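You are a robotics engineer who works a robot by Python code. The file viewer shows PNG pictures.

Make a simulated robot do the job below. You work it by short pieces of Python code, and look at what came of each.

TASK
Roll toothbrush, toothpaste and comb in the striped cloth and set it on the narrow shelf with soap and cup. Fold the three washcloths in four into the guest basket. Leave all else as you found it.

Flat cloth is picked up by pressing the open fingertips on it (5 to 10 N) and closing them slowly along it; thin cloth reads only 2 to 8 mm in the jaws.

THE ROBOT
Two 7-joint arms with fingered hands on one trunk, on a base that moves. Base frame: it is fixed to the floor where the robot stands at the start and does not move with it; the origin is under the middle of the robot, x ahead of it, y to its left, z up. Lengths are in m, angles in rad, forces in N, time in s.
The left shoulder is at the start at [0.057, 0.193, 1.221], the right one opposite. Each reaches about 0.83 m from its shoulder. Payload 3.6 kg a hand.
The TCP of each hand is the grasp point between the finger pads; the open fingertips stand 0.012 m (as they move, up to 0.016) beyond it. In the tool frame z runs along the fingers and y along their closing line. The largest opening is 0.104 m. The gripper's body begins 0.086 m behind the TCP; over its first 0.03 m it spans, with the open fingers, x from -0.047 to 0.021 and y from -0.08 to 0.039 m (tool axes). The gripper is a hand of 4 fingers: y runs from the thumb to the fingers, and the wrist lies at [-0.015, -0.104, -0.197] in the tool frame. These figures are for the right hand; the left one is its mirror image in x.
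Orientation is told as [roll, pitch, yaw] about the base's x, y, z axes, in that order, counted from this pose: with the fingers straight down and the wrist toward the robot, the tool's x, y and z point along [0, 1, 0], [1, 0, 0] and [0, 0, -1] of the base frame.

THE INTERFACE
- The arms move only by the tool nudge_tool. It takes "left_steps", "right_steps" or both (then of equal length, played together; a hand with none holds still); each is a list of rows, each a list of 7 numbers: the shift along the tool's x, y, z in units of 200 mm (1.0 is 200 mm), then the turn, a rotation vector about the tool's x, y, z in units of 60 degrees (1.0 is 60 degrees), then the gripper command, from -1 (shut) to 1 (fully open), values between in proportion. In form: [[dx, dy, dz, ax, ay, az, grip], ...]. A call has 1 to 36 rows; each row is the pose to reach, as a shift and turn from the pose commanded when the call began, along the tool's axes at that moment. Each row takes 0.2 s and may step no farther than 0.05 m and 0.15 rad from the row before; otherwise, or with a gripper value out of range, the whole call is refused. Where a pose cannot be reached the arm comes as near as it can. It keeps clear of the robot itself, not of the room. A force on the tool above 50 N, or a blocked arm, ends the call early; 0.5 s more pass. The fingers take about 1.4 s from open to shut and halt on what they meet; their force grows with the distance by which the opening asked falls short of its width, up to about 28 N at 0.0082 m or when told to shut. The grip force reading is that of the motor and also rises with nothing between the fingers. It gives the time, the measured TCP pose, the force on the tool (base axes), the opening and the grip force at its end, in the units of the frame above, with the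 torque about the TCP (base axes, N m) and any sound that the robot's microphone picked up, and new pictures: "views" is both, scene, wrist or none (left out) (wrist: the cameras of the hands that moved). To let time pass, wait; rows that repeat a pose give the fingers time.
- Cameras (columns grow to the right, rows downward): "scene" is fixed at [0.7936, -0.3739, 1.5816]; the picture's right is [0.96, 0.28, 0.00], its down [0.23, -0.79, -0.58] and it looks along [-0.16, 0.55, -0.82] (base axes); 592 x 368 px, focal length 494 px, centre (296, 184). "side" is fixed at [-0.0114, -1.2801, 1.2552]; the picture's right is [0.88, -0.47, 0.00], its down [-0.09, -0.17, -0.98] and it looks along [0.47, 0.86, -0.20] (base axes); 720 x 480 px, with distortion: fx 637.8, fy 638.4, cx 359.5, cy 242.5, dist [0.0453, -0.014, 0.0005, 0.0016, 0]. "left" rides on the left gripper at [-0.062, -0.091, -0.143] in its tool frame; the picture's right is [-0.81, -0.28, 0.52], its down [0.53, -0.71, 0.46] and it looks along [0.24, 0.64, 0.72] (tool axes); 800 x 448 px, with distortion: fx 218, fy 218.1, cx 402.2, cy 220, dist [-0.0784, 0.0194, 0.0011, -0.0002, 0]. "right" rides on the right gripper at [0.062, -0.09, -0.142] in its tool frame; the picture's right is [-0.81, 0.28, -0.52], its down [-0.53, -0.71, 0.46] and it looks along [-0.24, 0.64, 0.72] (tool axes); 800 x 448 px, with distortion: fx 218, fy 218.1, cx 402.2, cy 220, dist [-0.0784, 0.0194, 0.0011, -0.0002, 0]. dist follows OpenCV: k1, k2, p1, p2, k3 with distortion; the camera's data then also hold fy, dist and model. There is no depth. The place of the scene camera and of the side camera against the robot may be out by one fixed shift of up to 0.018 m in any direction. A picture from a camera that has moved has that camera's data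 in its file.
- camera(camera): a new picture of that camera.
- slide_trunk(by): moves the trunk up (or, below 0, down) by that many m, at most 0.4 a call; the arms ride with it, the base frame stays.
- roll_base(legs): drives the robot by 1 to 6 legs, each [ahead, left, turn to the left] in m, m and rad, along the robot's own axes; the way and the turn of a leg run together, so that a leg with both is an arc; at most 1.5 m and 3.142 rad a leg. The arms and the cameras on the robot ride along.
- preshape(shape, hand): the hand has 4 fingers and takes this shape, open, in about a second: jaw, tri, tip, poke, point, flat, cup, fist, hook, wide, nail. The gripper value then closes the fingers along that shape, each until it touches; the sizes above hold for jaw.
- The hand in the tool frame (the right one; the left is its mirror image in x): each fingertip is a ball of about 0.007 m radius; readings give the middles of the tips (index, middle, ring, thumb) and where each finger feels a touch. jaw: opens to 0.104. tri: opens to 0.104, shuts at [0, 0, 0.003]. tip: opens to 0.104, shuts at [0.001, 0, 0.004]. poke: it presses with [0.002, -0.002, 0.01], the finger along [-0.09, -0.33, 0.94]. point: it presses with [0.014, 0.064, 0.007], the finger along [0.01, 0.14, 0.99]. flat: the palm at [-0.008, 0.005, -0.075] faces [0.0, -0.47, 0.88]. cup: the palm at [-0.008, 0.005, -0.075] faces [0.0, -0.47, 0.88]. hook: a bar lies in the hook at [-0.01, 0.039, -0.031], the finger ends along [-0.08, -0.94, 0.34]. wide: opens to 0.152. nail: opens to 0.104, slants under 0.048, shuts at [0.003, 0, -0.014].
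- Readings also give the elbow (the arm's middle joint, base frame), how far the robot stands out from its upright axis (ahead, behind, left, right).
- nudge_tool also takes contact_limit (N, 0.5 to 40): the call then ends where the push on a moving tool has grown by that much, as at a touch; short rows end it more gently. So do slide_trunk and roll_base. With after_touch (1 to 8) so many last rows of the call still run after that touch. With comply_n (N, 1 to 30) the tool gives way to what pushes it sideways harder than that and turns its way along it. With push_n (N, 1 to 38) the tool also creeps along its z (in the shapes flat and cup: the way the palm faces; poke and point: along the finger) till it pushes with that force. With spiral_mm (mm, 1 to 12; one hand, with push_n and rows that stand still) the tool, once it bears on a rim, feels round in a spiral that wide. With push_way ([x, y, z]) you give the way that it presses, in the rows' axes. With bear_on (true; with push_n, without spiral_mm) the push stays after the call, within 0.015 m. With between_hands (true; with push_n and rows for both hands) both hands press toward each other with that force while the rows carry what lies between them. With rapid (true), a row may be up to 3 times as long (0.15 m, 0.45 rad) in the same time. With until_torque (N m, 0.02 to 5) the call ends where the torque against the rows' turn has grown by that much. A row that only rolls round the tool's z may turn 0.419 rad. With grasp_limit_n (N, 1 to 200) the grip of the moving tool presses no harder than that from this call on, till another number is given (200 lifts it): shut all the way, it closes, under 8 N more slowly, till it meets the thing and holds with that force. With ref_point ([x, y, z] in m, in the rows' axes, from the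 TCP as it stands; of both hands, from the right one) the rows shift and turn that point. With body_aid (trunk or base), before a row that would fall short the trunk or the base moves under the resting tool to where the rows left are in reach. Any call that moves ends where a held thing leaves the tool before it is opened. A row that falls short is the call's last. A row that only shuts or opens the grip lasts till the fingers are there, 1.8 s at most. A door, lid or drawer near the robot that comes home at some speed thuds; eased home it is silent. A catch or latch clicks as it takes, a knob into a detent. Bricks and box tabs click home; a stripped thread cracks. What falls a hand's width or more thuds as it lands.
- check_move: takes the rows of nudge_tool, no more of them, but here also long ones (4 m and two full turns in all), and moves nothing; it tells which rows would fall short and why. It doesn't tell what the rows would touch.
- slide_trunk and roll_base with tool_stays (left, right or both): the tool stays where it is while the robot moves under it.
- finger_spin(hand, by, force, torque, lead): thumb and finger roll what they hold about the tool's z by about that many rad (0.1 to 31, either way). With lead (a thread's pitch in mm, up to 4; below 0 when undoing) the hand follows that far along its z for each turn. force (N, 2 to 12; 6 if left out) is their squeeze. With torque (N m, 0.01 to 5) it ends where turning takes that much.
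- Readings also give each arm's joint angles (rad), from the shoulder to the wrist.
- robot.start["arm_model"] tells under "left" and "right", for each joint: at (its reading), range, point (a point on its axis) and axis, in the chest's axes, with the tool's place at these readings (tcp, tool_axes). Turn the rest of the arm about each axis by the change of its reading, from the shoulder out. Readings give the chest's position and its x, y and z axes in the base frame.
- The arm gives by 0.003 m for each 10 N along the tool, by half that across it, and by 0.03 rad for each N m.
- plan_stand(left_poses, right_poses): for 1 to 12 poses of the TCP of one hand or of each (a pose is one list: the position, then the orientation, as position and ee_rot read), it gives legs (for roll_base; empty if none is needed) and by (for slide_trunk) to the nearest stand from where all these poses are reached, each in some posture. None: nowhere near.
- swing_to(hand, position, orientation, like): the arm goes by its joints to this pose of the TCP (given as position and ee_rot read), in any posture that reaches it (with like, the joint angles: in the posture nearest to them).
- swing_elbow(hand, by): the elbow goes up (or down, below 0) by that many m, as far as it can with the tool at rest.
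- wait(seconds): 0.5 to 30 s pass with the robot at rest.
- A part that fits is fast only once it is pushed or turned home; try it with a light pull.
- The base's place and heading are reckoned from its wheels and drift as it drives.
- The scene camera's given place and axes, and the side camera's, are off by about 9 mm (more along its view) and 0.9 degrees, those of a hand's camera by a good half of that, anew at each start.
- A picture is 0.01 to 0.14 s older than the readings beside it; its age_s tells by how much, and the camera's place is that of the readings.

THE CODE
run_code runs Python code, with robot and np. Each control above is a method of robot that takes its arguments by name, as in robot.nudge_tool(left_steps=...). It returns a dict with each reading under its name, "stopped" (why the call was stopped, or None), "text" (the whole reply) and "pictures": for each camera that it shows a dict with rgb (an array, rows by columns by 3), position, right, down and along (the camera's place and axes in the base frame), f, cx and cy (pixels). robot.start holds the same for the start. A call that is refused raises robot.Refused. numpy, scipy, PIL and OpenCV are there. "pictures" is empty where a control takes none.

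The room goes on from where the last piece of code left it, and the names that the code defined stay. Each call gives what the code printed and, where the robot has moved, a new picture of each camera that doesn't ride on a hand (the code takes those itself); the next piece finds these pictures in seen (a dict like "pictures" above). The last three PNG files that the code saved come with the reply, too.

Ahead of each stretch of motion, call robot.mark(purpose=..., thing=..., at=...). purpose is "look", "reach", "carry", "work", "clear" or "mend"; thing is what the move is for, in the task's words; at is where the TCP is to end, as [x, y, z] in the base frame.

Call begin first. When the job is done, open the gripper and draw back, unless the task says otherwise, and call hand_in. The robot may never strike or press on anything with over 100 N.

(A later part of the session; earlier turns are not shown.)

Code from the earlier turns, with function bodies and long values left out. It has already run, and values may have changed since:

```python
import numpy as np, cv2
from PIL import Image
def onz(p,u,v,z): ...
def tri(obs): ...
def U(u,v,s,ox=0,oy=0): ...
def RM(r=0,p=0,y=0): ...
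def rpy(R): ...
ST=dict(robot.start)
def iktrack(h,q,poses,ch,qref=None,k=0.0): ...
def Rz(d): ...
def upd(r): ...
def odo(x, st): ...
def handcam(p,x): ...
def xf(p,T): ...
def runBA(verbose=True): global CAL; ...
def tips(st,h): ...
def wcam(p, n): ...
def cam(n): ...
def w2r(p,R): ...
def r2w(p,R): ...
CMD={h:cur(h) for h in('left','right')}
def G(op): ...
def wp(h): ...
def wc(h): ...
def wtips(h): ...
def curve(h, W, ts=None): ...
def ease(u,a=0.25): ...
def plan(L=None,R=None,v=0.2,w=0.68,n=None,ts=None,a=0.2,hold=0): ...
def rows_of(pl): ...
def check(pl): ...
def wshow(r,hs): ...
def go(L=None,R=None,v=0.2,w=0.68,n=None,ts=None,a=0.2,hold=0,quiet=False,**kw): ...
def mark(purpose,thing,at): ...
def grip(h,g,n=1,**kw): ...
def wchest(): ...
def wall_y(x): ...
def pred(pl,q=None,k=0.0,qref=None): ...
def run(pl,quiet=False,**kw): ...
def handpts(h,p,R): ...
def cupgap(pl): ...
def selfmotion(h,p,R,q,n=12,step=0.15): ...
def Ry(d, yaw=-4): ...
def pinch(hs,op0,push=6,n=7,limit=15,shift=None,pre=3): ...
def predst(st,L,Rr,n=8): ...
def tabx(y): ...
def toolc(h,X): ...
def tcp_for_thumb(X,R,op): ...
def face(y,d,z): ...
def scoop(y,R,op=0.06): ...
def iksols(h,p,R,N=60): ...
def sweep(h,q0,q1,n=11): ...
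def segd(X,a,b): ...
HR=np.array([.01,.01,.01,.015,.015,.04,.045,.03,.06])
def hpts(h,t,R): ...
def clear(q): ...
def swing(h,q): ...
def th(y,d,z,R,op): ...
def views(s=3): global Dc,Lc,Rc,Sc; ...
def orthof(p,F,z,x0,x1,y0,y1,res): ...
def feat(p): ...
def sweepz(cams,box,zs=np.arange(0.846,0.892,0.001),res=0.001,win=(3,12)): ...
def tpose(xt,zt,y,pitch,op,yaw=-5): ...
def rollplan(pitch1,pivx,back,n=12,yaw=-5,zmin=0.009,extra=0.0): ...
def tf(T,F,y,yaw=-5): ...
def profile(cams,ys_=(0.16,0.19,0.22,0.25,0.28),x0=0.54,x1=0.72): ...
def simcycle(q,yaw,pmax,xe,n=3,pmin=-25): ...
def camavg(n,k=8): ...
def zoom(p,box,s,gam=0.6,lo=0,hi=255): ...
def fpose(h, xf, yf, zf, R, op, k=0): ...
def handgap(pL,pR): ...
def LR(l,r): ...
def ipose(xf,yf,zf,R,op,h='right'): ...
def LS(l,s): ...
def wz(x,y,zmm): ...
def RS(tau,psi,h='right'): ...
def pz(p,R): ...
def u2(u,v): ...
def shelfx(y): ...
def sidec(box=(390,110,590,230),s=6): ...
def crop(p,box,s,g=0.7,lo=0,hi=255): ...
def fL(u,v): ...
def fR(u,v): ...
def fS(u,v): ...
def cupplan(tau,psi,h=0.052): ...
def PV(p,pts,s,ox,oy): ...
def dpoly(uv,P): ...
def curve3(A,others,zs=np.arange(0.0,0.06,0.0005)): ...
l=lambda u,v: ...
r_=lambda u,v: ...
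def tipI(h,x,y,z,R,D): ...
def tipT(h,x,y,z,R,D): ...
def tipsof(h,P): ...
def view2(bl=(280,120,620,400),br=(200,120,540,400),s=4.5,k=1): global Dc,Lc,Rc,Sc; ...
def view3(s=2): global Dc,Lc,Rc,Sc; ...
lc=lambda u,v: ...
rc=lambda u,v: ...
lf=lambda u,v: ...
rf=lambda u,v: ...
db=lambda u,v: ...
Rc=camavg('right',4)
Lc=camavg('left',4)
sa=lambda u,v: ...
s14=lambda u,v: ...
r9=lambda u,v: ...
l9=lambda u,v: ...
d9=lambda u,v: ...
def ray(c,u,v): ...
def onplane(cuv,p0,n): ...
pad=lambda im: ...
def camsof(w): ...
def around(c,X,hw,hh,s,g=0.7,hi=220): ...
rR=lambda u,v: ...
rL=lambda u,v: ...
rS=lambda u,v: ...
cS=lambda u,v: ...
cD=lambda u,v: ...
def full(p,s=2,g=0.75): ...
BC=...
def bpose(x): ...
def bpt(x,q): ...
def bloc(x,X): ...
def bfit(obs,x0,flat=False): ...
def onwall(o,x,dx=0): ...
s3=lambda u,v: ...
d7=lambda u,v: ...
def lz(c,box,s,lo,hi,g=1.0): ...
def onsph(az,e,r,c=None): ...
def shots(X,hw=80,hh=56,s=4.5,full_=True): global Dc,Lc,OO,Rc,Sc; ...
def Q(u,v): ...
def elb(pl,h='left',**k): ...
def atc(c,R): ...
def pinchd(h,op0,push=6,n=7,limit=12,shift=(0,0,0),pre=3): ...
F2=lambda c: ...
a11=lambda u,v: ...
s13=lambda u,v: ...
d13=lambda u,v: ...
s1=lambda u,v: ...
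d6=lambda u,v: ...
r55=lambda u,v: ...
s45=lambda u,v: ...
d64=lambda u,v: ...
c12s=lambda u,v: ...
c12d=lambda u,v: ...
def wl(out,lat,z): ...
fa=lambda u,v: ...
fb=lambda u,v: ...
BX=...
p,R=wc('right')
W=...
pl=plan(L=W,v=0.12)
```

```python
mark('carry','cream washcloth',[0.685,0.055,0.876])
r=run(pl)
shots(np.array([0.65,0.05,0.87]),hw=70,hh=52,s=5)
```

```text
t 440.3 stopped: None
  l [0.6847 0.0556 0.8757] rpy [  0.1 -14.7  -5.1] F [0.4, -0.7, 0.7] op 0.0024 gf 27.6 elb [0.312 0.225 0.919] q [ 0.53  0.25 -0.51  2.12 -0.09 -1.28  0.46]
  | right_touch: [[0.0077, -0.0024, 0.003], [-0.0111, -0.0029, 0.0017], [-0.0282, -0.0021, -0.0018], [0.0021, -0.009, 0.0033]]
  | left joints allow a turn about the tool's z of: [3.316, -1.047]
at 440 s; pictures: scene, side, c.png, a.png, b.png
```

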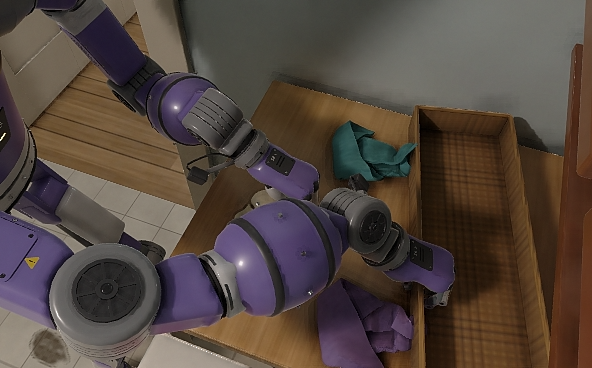

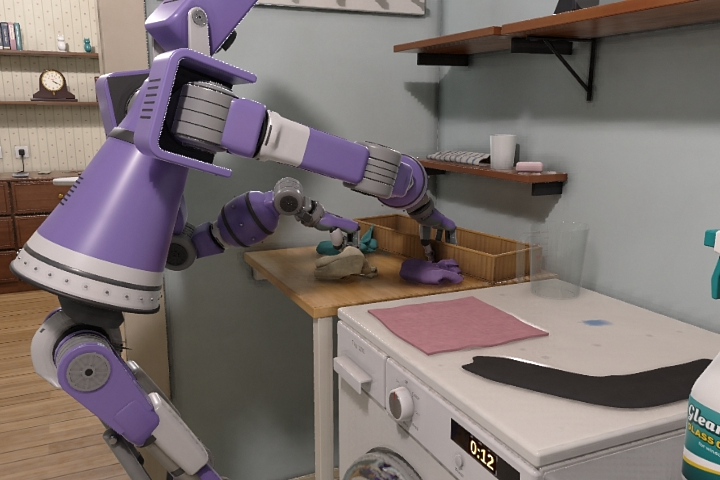

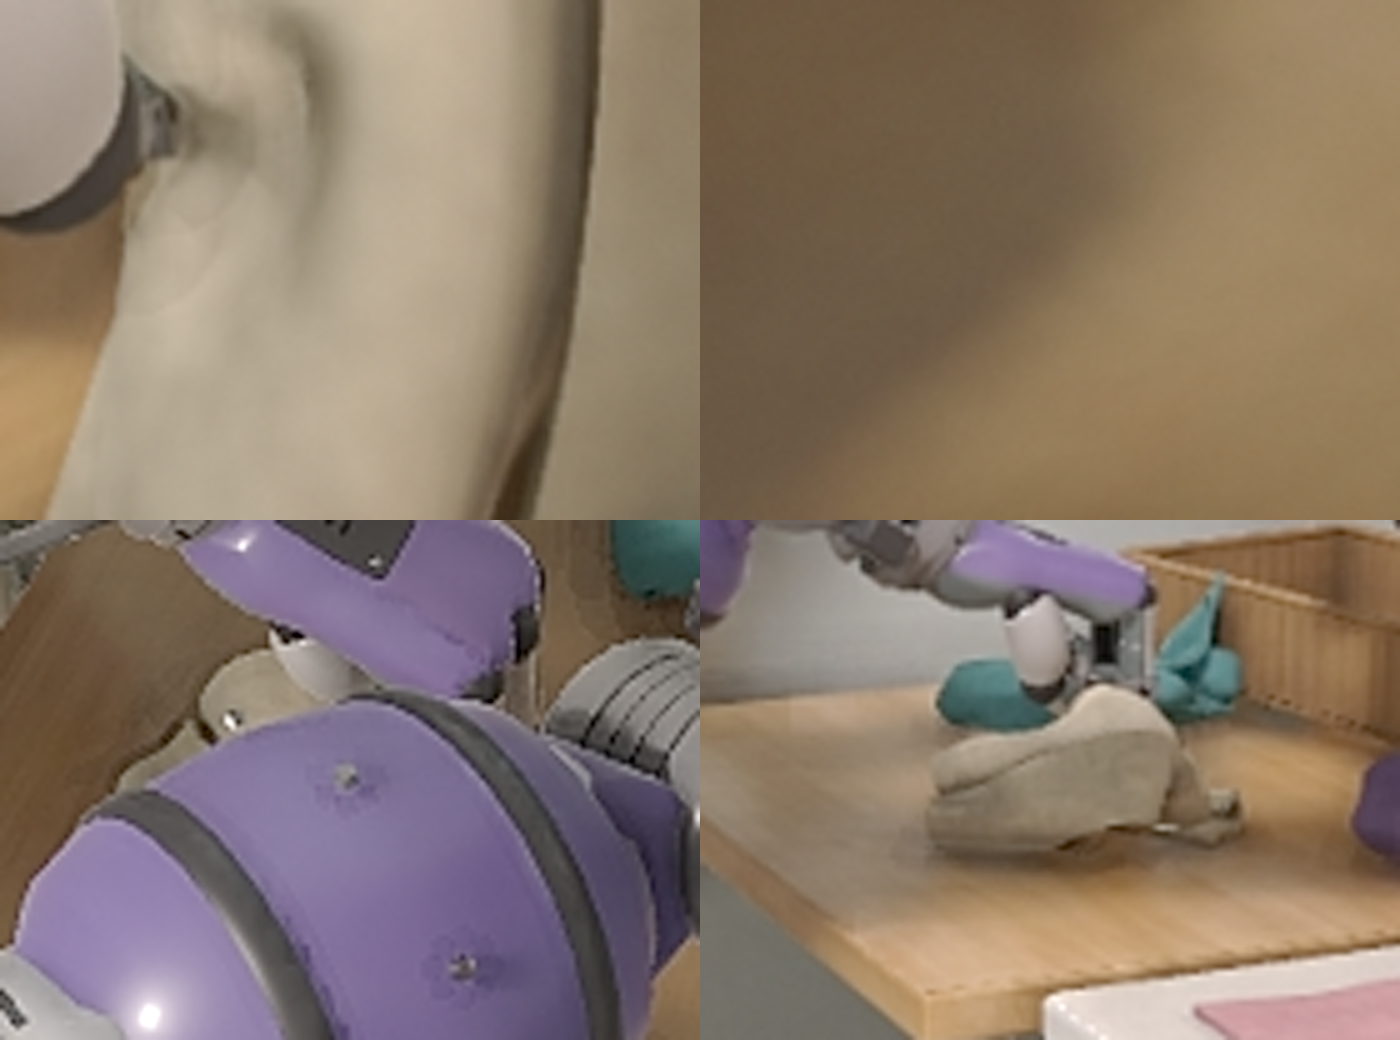

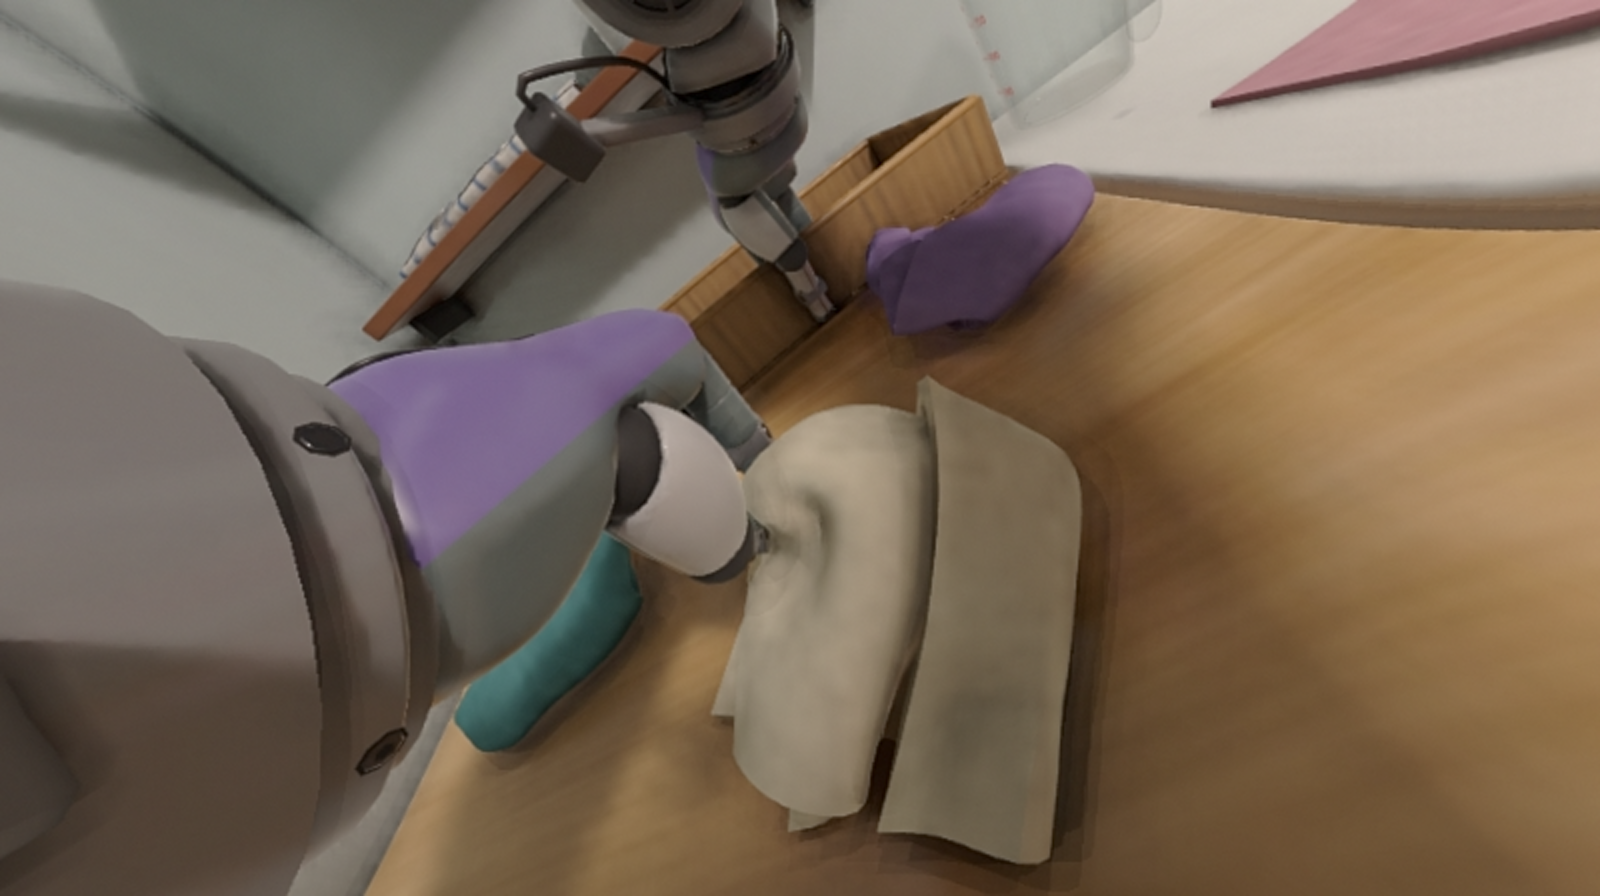

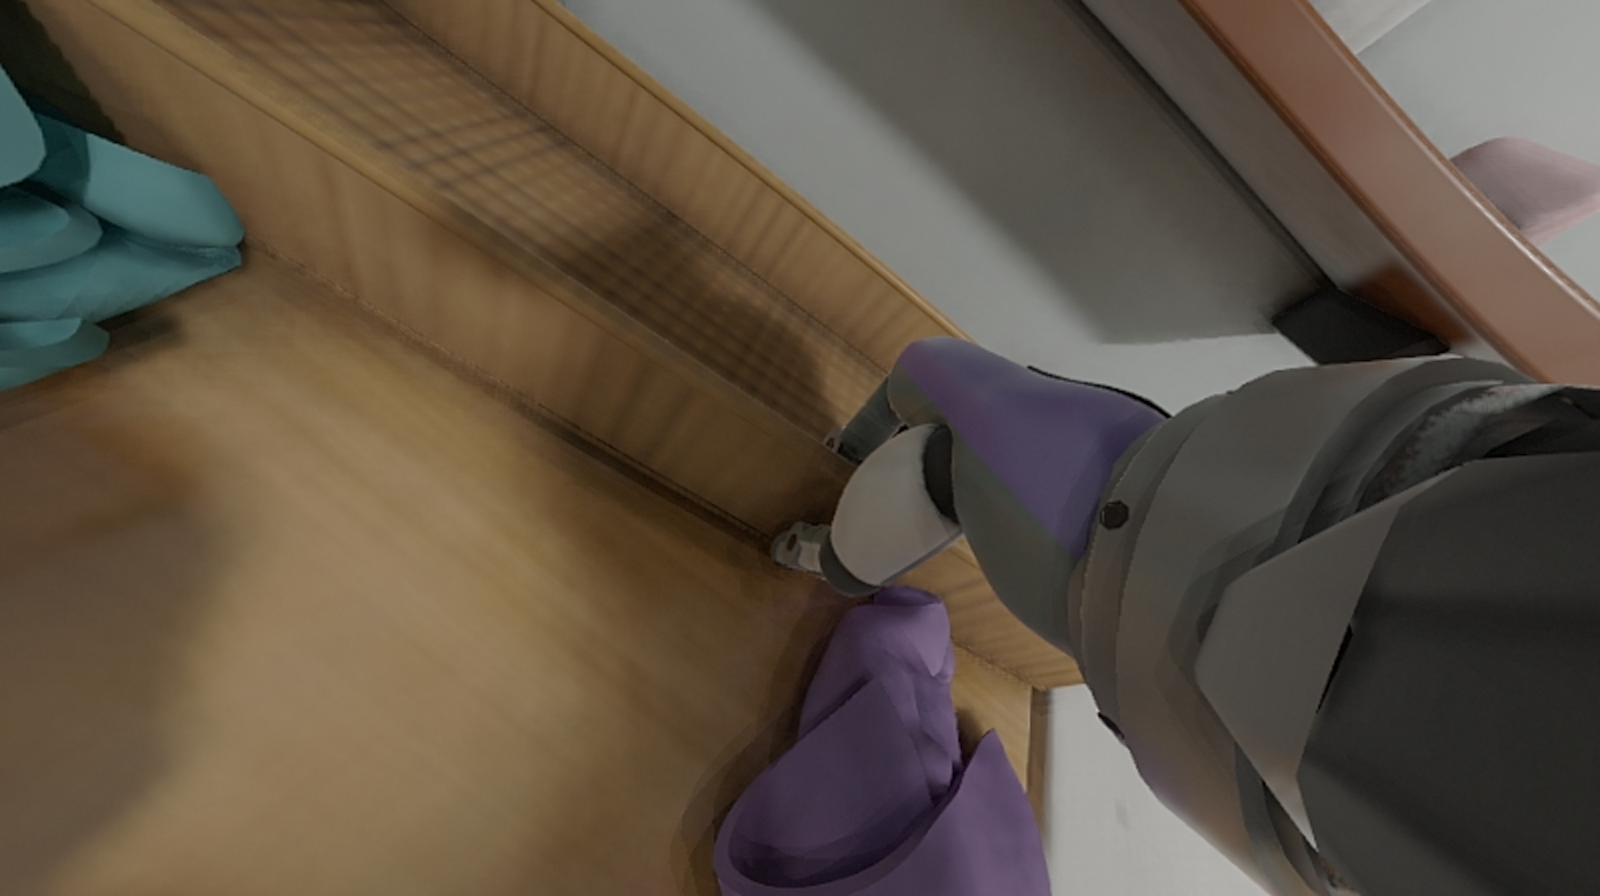

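```python
Sc=camavg('scene',6); Dc=camavg('side',6)
Image.fromarray(np.vstack([lz(Sc,(320,100,460,200),9,0,200,0.7),lz(Dc,(300,205,440,275),9,0,220,0.8)])).save('a.png')
Image.fromarray(lz(Sc,(300,265,460,368),8,0,170,0.7)).save('b.png')
print(ST['right_ft_force'],ST['right_wrist_torque'])
```

```text
[-0.9, -1.1, 2.3] [0.07, 0.08, 0.19]
at 440 s; pictures: a.png, b.png
```

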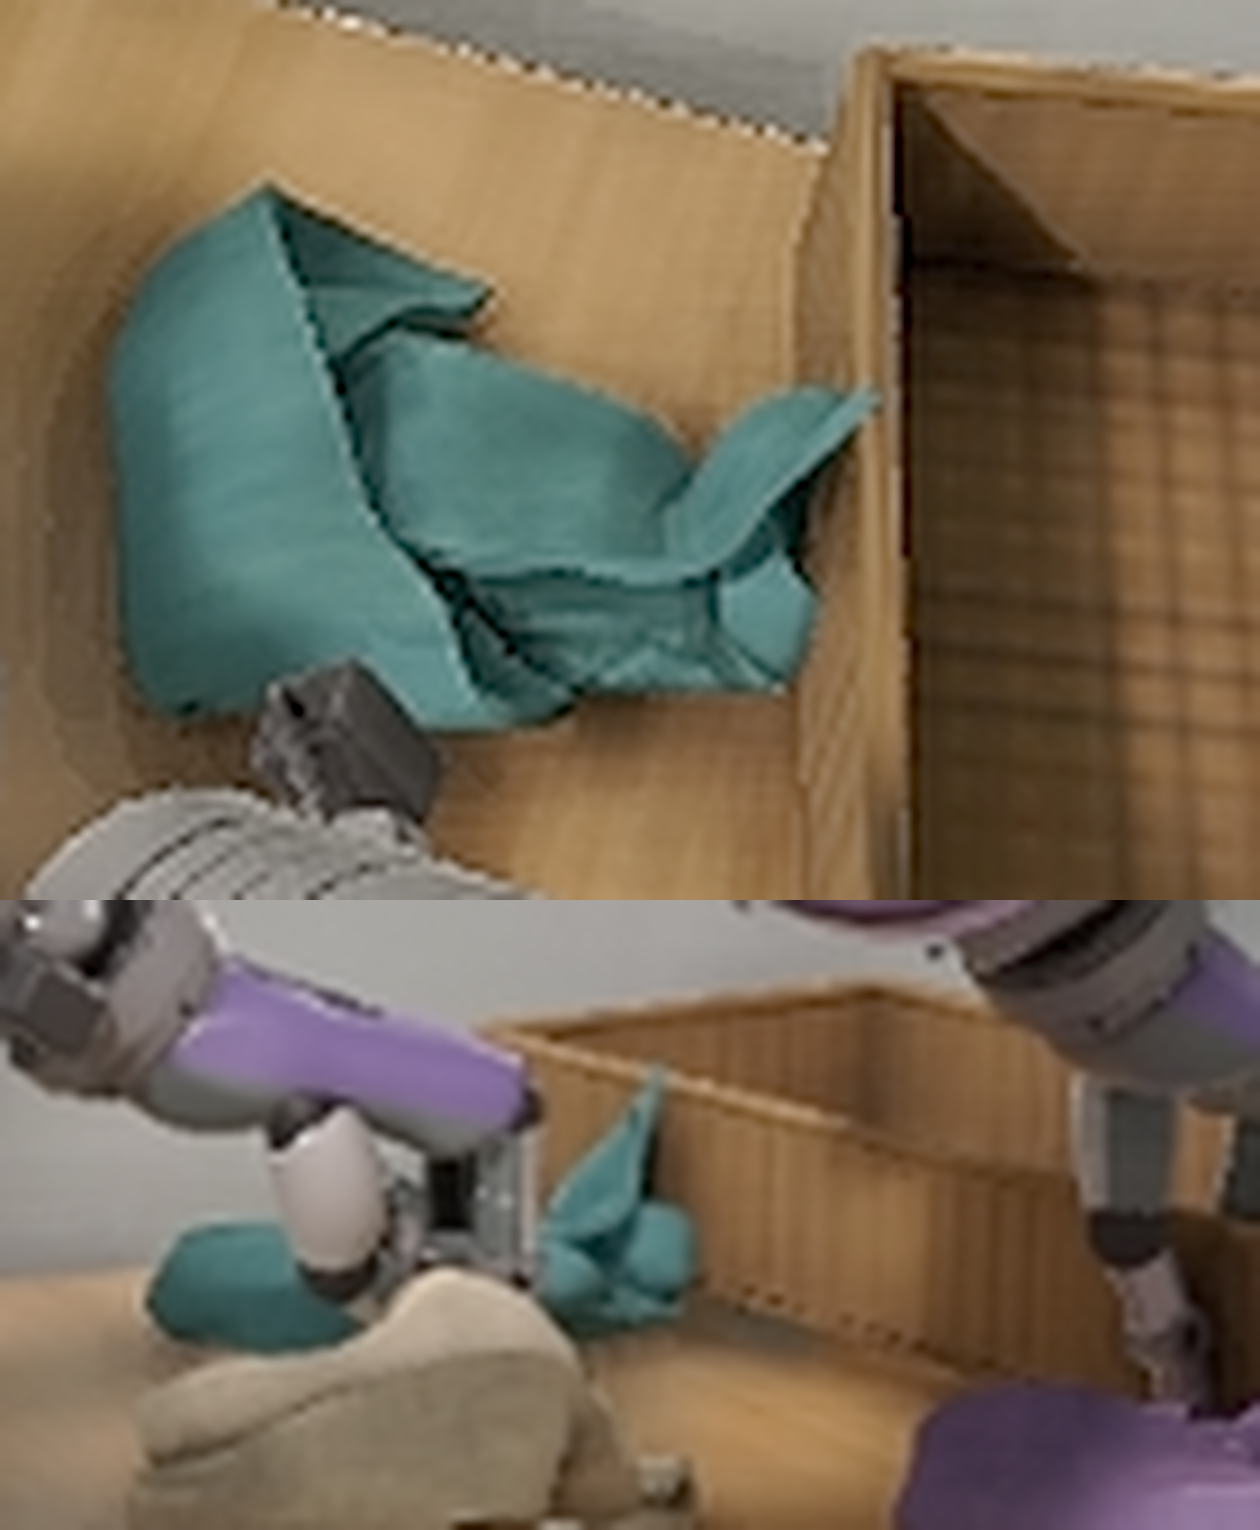

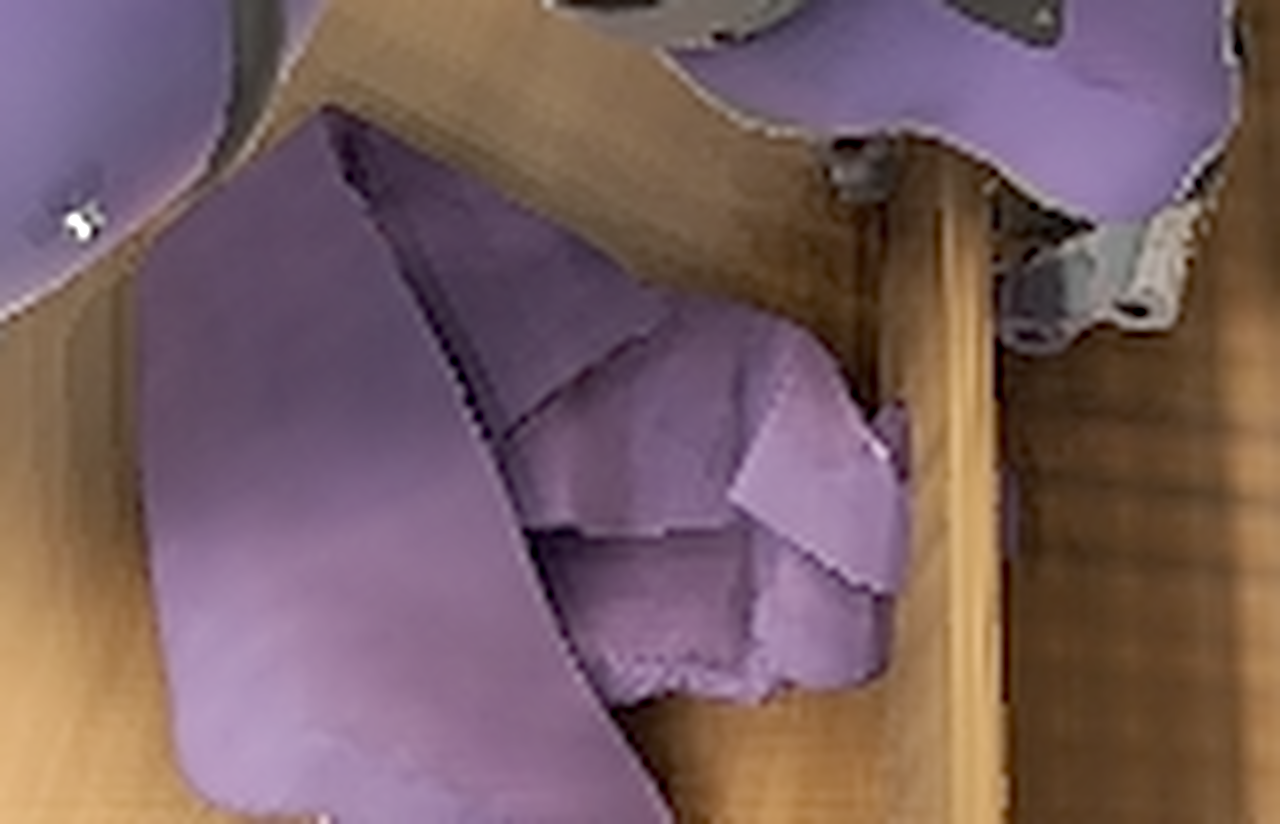

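```python
fa=lambda u,v:(Sc,)+U(u,v,9,320,100); fb=lambda u,v:(Dc,)+U(u,v-900,9,300,205)
fR=F2(Rc); fL=F2(Lc)
BX=bfit([(fa(860,48),'FLt',None),(fa(790,255),'FLb',None),(fb(875,985),'BLt',None),(fL(978,96),'FRt',None),(fL(1012,172),'FRb',None),(fR(530,410),'FLb','FRb'),(fR(1000,668),'FLb','FRb'),(fR(250,245),'FLb','FRb'),(fL(745,388),'FLb','FRb')],BX)
for k in('FLt','BLt','FRt','BRt','FLb','FRb'): print(k,bpt(BX,k).round(3))
th=np.radians(BX[3]); nW=np.array([np.cos(th),np.sin(th),0]); lW=np.array([-np.sin(th),np.cos(th),0])
c=tri([fa(880,398),fb(660,1068)]); print('corner',c,bloc(BX,c[0] if isinstance(c,tuple) else c))
for nm,(u,v),z in[('tail R end',(785,688),0.858),('tail R',(600,692),0.856),('tail L',(640,410),0.872),('tail L2',(460,340),0.87),('body near L',(110,370),0.862),('body near R',(170,712),0.858),('body L',(268,185),0.868),('corner L',(492,292),0.86),('flap R',(480,725),0.868),('top hem',(560,575),0.878)]:
    X=onz(*fa(u,v),z); print(nm,X.round(3),bloc(BX,X).round(3))
print(bloc(BX,wp('right')[0]))
```

```text
basket [ 0.8658  0.0578  0.8599 10.6568  2.5885  2.2417] res [ 0.4  0.4  0.4 -0.9 -0.3 -0.4  0.1 -0.   0.3  0.8  0.5  2.4 -0.8 -0.2
 -1.7  0.5  0.4 -1.  -0.5]
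FLt [0.822 0.308 0.933]
BLt [0.986 0.339 0.925]
FRt [ 0.916 -0.197  0.913]
BRt [ 1.08  -0.166  0.905]
FLb [0.819 0.31  0.87 ]
FRb [ 0.913 -0.195  0.85 ]
corner (array([0.83899579, 0.22414398, 0.92760917]), [0.6, 0.6]) [0.00141525 0.17098769 0.06116697]
tail R end [0.837 0.205 0.858] [-0.001  0.149 -0.008]
tail R [0.802 0.194 0.856] [-0.037  0.146 -0.011]
tail L [0.796 0.256 0.872] [-0.032  0.208  0.003]
tail L2 [0.757 0.265 0.87 ] [-0.069  0.224 -0.002]
body near L [0.688 0.243 0.862] [-0.141  0.214 -0.013]
body near R [0.721 0.163 0.858] [-0.123  0.13  -0.013]
body L [0.708 0.298 0.868] [-0.111  0.265 -0.007]
corner L [0.76  0.289 0.86 ] [-0.061  0.247 -0.012]
flap R [0.781 0.17  0.868] [-0.063  0.127  0.   ]
top hem [0.789 0.204 0.878] [-0.049  0.158  0.01 ]
[ 0.00602878 -0.06703737  0.01708843]
at 440 s; pictures: none, as the robot has not moved
```

```python
print(HR)
cT=wl(0.050,0.180,0.858); print(cT)
pLnow=wc('left')
def tl(yaw,tilt,lean=0):  # yaw of closing line, tilt about tool x (wrist toward fingers), lean about closing line
    return Rz(yaw)@RM(lean,tilt,0)
for yaw in(-45,-55):
  for tilt in(0,12,20):
    for lean in(0,-12):
      Rg=tl(yaw,tilt,lean); pg=atc(cT,Rg)
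      pl=plan(L=[(np.array([0.70,0.11,0.97]),RM(5,-12,-20),1),(pg+[0,0,0.07],Rg,1),(pg,Rg,1),(pg+[0.03,0,0.16],Rg,-1)],v=0.2)
      print(yaw,tilt,lean,np.degrees(rpy(Rg)).round(0),end=' '); o=pred(pl)
      print('    gaps',[round(float(handgap((pg,Rg),(wl(-0.006,lat,0.874),Rz(BX[3])@RM(ro,-3,0)))),3) for lat,ro in[(-0.067,0),(0.0,0),(0.04,0),(0.04,15),(0.07,20)]])
```

```text
[0.01  0.01  0.01  0.015 0.015 0.04  0.045 0.03  0.06 ]
[0.7833259  0.22540674 0.858     ]
-45 0 0 [  0.   0. -45.] left end q [ 1.39  0.5  -0.34  1.25  1.06 -1.58 -0.58] err 0.0002 elbow end [0.49  0.315 1.091] min wall gap elbow -0.005 wrist -0.004 min elbow z 0.921
    gaps [0.139, 0.08, 0.049, 0.077, 0.049]
-45 0 -12 [-12.   0. -45.] left end q [ 1.5   0.46 -0.32  0.97  1.14 -1.65 -0.63] err 0.0002 elbow end [0.509 0.303 1.115] min wall gap elbow 0.001 wrist -0.035 min elbow z 0.921
    gaps [0.154, 0.096, 0.066, 0.082, 0.054]
-45 12 0 [  0.  12. -45.] left end q [ 1.53  0.43 -0.44  1.09  0.94 -1.71 -0.58] err 0.0002 elbow end [0.516 0.292 1.12 ] min wall gap elbow 0.005 wrist 0.025 min elbow z 0.921
    gaps [0.129, 0.073, 0.041, 0.07, 0.041]
-45 12 -12 [-12.  12. -45.] left end q [ 1.64  0.37 -0.42  0.77  1.   -1.73 -0.63] err 0.0002 elbow end [0.532 0.278 1.151] min wall gap elbow 0.008 wrist -0.007 min elbow z 0.921
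    gaps [0.145, 0.089, 0.05, 0.075, 0.047]
-45 20 0 [ -0.  20. -45.] left end q [ 1.62  0.36 -0.52  0.95  0.86 -1.77 -0.6 ] err 0.0002 elbow end [0.532 0.273 1.141] min wall gap elbow 0.011 wrist 0.045 min elbow z 0.921
    gaps [0.122, 0.057, 0.019, 0.055, 0.037]
-45 20 -12 [-12.  20. -45.] left end q [ 1.77  0.29 -0.5   0.54  0.91 -1.75 -0.68] err 0.0002 elbow end [0.548 0.253 1.183] min wall gap elbow 0.013 wrist 0.012 min elbow z 0.921
    gaps [0.136, 0.07, 0.031, 0.067, 0.043]
-55 0 0 [  0.   0. -55.] left end q [ 1.46  0.49 -0.38  1.12  1.15 -1.62 -0.78] err 0.0002 elbow end [0.499 0.312 1.106] min wall gap elbow -0.007 wrist -0.015 min elbow z 0.921
    gaps [0.138, 0.079, 0.048, 0.073, 0.044]
-55 0 -12 [-12.   0. -55.] left end q [ 1.6   0.42 -0.38  0.76  1.2  -1.7  -0.86] err 0.0002 elbow end [0.523 0.293 1.142] min wall gap elbow -0.001 wrist -0.041 min elbow z 0.921
    gaps [0.151, 0.094, 0.064, 0.076, 0.048]
-55 12 0 [  0.  12. -55.] left end q [ 1.57  0.42 -0.48  1.01  1.01 -1.72 -0.77] err 0.0002 elbow end [0.521 0.29  1.131] min wall gap elbow 0.001 wrist 0.020 min elbow z 0.921
    gaps [0.126, 0.07, 0.042, 0.064, 0.035]
-55 12 -12 [-12.  12. -55.] left end q [ 1.74  0.33 -0.48  0.58  1.04 -1.74 -0.86] err 0.0002 elbow end [0.543 0.265 1.176] min wall gap elbow 0.005 wrist -0.008 min elbow z 0.921
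    gaps [0.14, 0.086, 0.059, 0.068, 0.039]
-55 20 0 [  0.  20. -55.] left end q [ 1.65  0.36 -0.55  0.89  0.93 -1.77 -0.78] err 0.0001 elbow end [0.535 0.271 1.149] min wall gap elbow 0.006 wrist 0.044 min elbow z 0.921
    gaps [0.119, 0.066, 0.03, 0.06, 0.03]
-55 20 -12 [-12.  20. -55.] left end q [ 1.92  0.2  -0.57  0.19  0.93 -1.69 -0.97] err 0.0002 elbow end [0.558 0.224 1.228] min wall gap elbow 0.009 wrist 0.016 min elbow z 0.921
    gaps [0.134, 0.077, 0.038, 0.064, 0.035]
at 440 s; pictures: none, as the robot has not moved
```

```python
def gaps(pl,h='left',q=None):
    out=iktrack(h,ST[h+'_joint angles'] if q is None else q,[(p,R) for p,R,g in pl[h]],wchest(),None,0.0)
    E=np.array([x[2][3] for x in out]); Wr=np.array([x[2][5] for x in out])
    print('  elb',((wall_y(E[:,0])-E[:,1]-0.07)*1000).round().astype(int)); print('  wr ',((wall_y(Wr[:,0])-Wr[:,1]-0.065)*1000).round().astype(int)); print('  qmin',np.min([x[0] for x in out],0).round(2),'qmax',np.max([x[0] for x in out],0).round(2),'err %.4f'%max(x[1] for x in out))
    return out
for yaw,tilt,lean in[(-45,20,0),(-45,26,0),(-40,20,8),(-50,26,6),(55,10,0),(60,20,0),(50,0,0)]:
    Rg=tl(yaw,tilt,lean); pg=atc(cT,Rg)
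    pl=plan(L=[(np.array([0.71,0.10,0.96]),tl(yaw*0.3,0,0),1),(pg+[0,0,0.07],Rg,1),(pg,Rg,1),(pg+[0.03,0,0.16],Rg,-1)],v=0.2)
    print(yaw,tilt,lean); gaps(pl)
    print('    gaps',[round(float(min(handgap((pg+[0,0,dz],Rg),(wl(-0.006,lat,0.874),Rz(BX[3])@RM(ro,-3,0))) for dz in(0,0.05,0.1,0.15))),3) for lat,ro in[(-0.067,0),(0.0,0),(0.0,12),(0.04,15),(0.07,25)]])
```

```text
-45 20 0
  elb [106 105 103  99  95  88  81  71  59  47  41  39  39  40  43  46  48  48
  48  48  47  48  49  50  52  52]
  wr  [236 233 228 220 208 193 177 156 129 101  77  59  49  47  47  47  47  47
  47  47  46  46  46  46  45  45]
  qmin [ 0.54  0.24 -0.51  0.95 -0.08 -1.8  -0.67] qmax [ 1.6   0.38 -0.3   2.15  0.77 -1.29  0.45] err 0.0002
    gaps [0.111, 0.053, 0.08, 0.052, 0.037]
-45 26 0
  elb [106 104 102  99  94  88  82  74  63  53  47  46  48  50  52  55  58  60
  60  60  60  60  61  63  65  66  67]
  wr  [236 233 228 220 209 195 179 162 139 116  96  79  68  63  63  63  63  63
  63  63  62  62  62  61  61  61  61]
  qmin [ 0.54  0.25 -0.51  0.81 -0.09 -1.82 -0.66] qmax [ 1.67  0.36 -0.32  2.15  0.72 -1.29  0.46] err 0.0001
    gaps [0.107, 0.041, 0.07, 0.039, 0.035]
-40 20 8
  elb [106 105 104 101  97  92  85  75  62  49  41  37  36  37  40  43  44  44
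  44  44  43  44  45  46  47  48]
  wr  [236 234 229 221 210 195 180 161 138 115  95  80  72  71  71  71  71  71
  71  71  70  70  70  69  69  69]
  qmin [ 0.54  0.24 -0.51  1.14 -0.09 -1.79 -0.56] qmax [ 1.52  0.4  -0.32  2.15  0.68 -1.29  0.46] err 0.0002
    gaps [0.104, 0.044, 0.071, 0.044, 0.036]
-50 26 6
  elb [106 104 101  98  93  88  81  74  65  55  47  42  40  41  42  43  45  49
  51  51  51  51  51  52  53  54  56  57  58]
  wr  [236 233 228 220 210 197 183 168 150 132 115 101  90  83  79  78  78  78
  78  78  78  78  78  77  77  77  76  76  76]
  qmin [ 0.54  0.25 -0.53  0.97 -0.09 -1.82 -0.72] qmax [ 1.62  0.39 -0.33  2.15  0.73 -1.29  0.46] err 0.0002
    gaps [0.097, 0.039, 0.064, 0.037, 0.028]
55 10 0
  elb [107 111 116 123 131 138 142 144 144 142 139 135 132 130 130 132 133 134
 134 133 132 131 130 128 128 127 127]
  wr  [237 238 240 240 240 238 234 229 217 199 178 157 140 130 129 129 129 129
 128 128 128 128 127 127 127 127 127]
  qmin [ 0.54  0.06 -0.51  1.31 -0.27 -1.98  0.46] qmax [ 1.38  0.24 -0.11  2.14 -0.08 -1.29  0.9 ] err 0.0002
    gaps [0.044, -0.011, 0.012, -0.011, -0.012]
60 20 0
  elb [107 110 115 121 128 136 143 147 149 150 149 147 143 138 134 131 131 133
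 134 135 135 134 133 132 131 129 128 127 135 138]
  wr  [237 238 240 241 242 241 239 235 229 217 198 175 151 128 110  99  98  98
  98  98  98  98  97  97  97  96  96  96  96  96]
  qmin [ 0.54  0.   -0.51  1.14 -0.33 -2.01  0.46] qmax [ 1.47  0.24  0.06  2.14 -0.1  -1.29  0.9 ] err 0.0002
    gaps [0.076, 0.025, 0.046, 0.024, 0.022]
50 0 0
  elb [107 111 116 124 131 137 139 139 136 132 129 126 124 124 126 127 128 128
 127 127 126 125 124 124 124 124]
  wr  [237 238 239 239 237 234 230 224 213 197 180 165 155 154 154 154 154 154
 153 153 153 152 152 152 152 152]
  qmin [ 0.54  0.08 -0.51  1.48 -0.33 -1.91  0.45] qmax [ 1.28  0.24 -0.2   2.14 -0.05 -1.3   0.91] err 0.0002
    gaps [0.021, -0.042, -0.012, -0.035, -0.035]
at 440 s; pictures: none, as the robot has not moved
```

```python
cT=wl(0.052,0.180,0.861)
for yaw,tilt,lean in[(-62,14,8),(-58,14,12),(-62,18,10)]:
    Rg=tl(yaw,tilt,lean); pg=atc(cT,Rg)
    pl=plan(L=[(np.array([0.71,0.10,0.96]),tl(yaw*0.3,0,0),1),(pg+[0,0,0.07],Rg,1),(pg,Rg,1),(pg+[0.0,0,0.12],Rg,-1)],v=0.2)
    print(yaw,tilt,lean); gaps(pl)
    print('    gaps',[round(float(min(handgap((pg+[0,0,dz],Rg),(wl(-0.006,lat,0.874),Rz(BX[3])@RM(ro,-8,0))) for dz in(0,0.05,0.1,0.15))),3) for lat,ro in[(0.0,12),(0.03,15),(0.05,18),(0.05,25),(0.07,25)]])
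for lat,ro in[(0.03,15),(0.05,20),(0.07,25)]:
    pl=plan(R=[(wl(-0.006,lat,0.878),Rz(BX[3])@RM(ro,-8,0),0)]); pred(pl); check(pl)
```

```text
-62 14 8
  elb [105 103 100  95  90  83  76  67  56  44  33  25  20  17  16  16  18  21
  24  25  24  22  19  17  15  14  13  13]
  wr  [236 232 226 217 206 192 177 161 141 120  99  80  63  51  43  41  41  41
  41  41  41  41  41  41  41  41  41  41]
  qmin [ 0.54  0.25 -0.51  1.23 -0.08 -1.73 -0.96] qmax [ 1.34  0.48 -0.31  2.14  0.95 -1.29  0.45] err 0.0001
    gaps [0.071, 0.053, 0.043, 0.05, 0.031]
-58 14 12
  elb [106 104 101  97  92  86  79  70  59  46  34  25  19  15  13  13  15  18
  21  22  21  19  16  14  12  11  10  10]
  wr  [236 233 227 218 207 194 179 163 145 125 106  87  72  61  53  51  51  51
  51  51  51  51  51  51  51  51  51  51]
  qmin [ 0.54  0.25 -0.51  1.33 -0.08 -1.72 -0.87] qmax [ 1.3   0.49 -0.32  2.14  0.89 -1.29  0.45] err 0.0001
    gaps [0.069, 0.049, 0.039, 0.05, 0.031]
-62 18 10
  elb [105 103 100  96  90  84  77  69  59  48  38  29  24  20  19  18  19  21
  24  26  27  25  23  21  19  17  16  16  16]
  wr  [236 232 226 218 207 194 179 164 147 129 112  95  82  70  63  58  57  57
  57  57  57  57  57  57  57  57  57  57  57]
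  qmin [ 0.54  0.25 -0.51  1.25 -0.08 -1.75 -0.93] qmax [ 1.36  0.47 -0.33  2.14  0.9  -1.29  0.45] err 0.0001
    gaps [0.066, 0.047, 0.037, 0.047, 0.028]
right end q [ 1.59  0.11 -1.47  0.99  0.68 -0.72  1.12] err 0.0000 elbow end [ 0.565 -0.214  1.105] min wall gap elbow 0.527 wrist 0.306 min elbow z 1.105
check 4 rows: every row is in reach
right end q [ 1.57  0.09 -1.45  0.96  0.71 -0.65  1.12] err 0.0000 elbow end [ 0.562 -0.207  1.1  ] min wall gap elbow 0.521 wrist 0.302 min elbow z 1.100
check 4 rows: every row is in reach
right end q [ 1.54  0.06 -1.42  0.92  0.75 -0.58  1.1 ] err 0.0000 elbow end [ 0.559 -0.199  1.094] min wall gap elbow 0.513 wrist 0.297 min elbow z 1.094
check 5 rows: every row is in reach
at 440 s; pictures: scene, side
```

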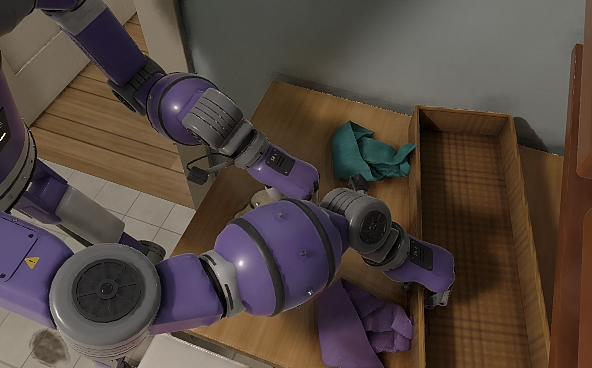

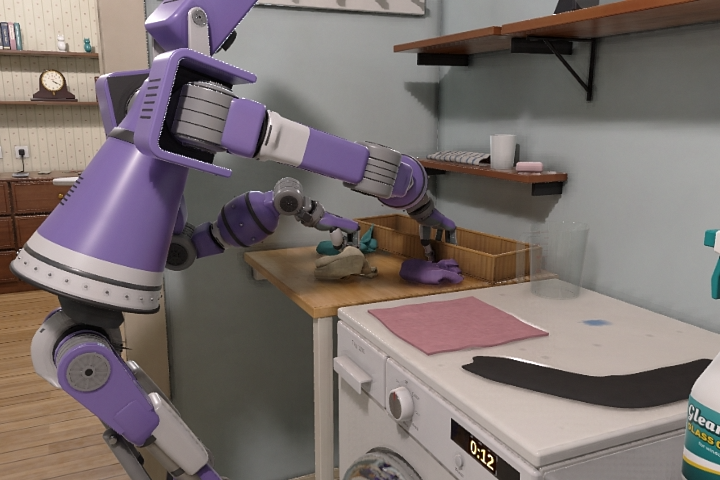

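```python
mark('mend','teal washcloth caught in the guest basket',list(cT))
pL,RL=wc('left'); pR,RR=wc('right')
Rb=Rz(BX[3])@RM(20,-7,0); pb=wl(-0.004,0.045,0.887)
pl0={'left':[(pL,RL,G(0.018)),(pL+[0,0,0.002],RL,G(0.036)),(pL+[0,0,0.008],RL,G(0.05))],'right':[(pR,RR,G(0.014)),(pR,RR,G(0.028)),(pR+[0,0,0.003],RR,G(0.036))]}
sv=dict(CMD); 
import copy
pl1=None
r=run(pl0,quiet=True)
pl=plan(L=[(pL+[0.0,0.005,0.05],RL,G(0.07)),(np.array([0.715,0.15,0.965]),tl(-28,8,2),G(0.09))],R=[(wl(-0.004,-0.04,0.884),Rz(BX[3])@RM(4,-4,0),G(0.036)),(pb,Rb,G(0.036))],v=0.13)
print([round(float(handgap(a,b)),3) for a,b in zip(pl['left'],pl['right'])]); gaps(pl)
r=run(pl,contact_limit=None) if False else run(pl)
shots(wl(0.02,0.18,0.87),hw=70,hh=52,s=5)
```

```text
[0.05, 0.04, 0.029, 0.02, 0.012, 0.003, -0.004, -0.007, -0.004, -0.003, -0.002]
  elb [107 107 107 105 100  90  78  64  52  44  42]
  wr  [237 236 234 231 222 207 188 165 142 125 120]
  qmin [ 0.55  0.23 -0.5   1.87 -0.09 -1.79 -0.04] qmax [ 1.03  0.39 -0.3   2.23  0.66 -1.32  0.45] err 0.0001
t 445.3 stopped: None
  l [0.7152 0.1513 0.9633] rpy [  1.9   8.3 -28.3] F [-0.3, 0.1, -0.2] op 0.0902 gf 0.0 elb [0.44  0.283 1.   ] q [ 1.03  0.4  -0.3   1.87  0.67 -1.79 -0.04]
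  r [0.8637 0.1013 0.8878] rpy [19.5 -6.5 10.9] F [-0.2, 0.1, -0.3] op 0.0359 gf 0.1 elb [ 0.568 -0.215  1.107] q [ 1.6   0.11 -1.46  0.98  0.78 -0.68  1.09]
  | left joints allow a turn about the tool's z of: [2.793, -0.873]
  | right joints allow a turn about the tool's z of: [0.873, -0.349]
at 445 s; pictures: scene, side, c.png, a.png, b.png
```

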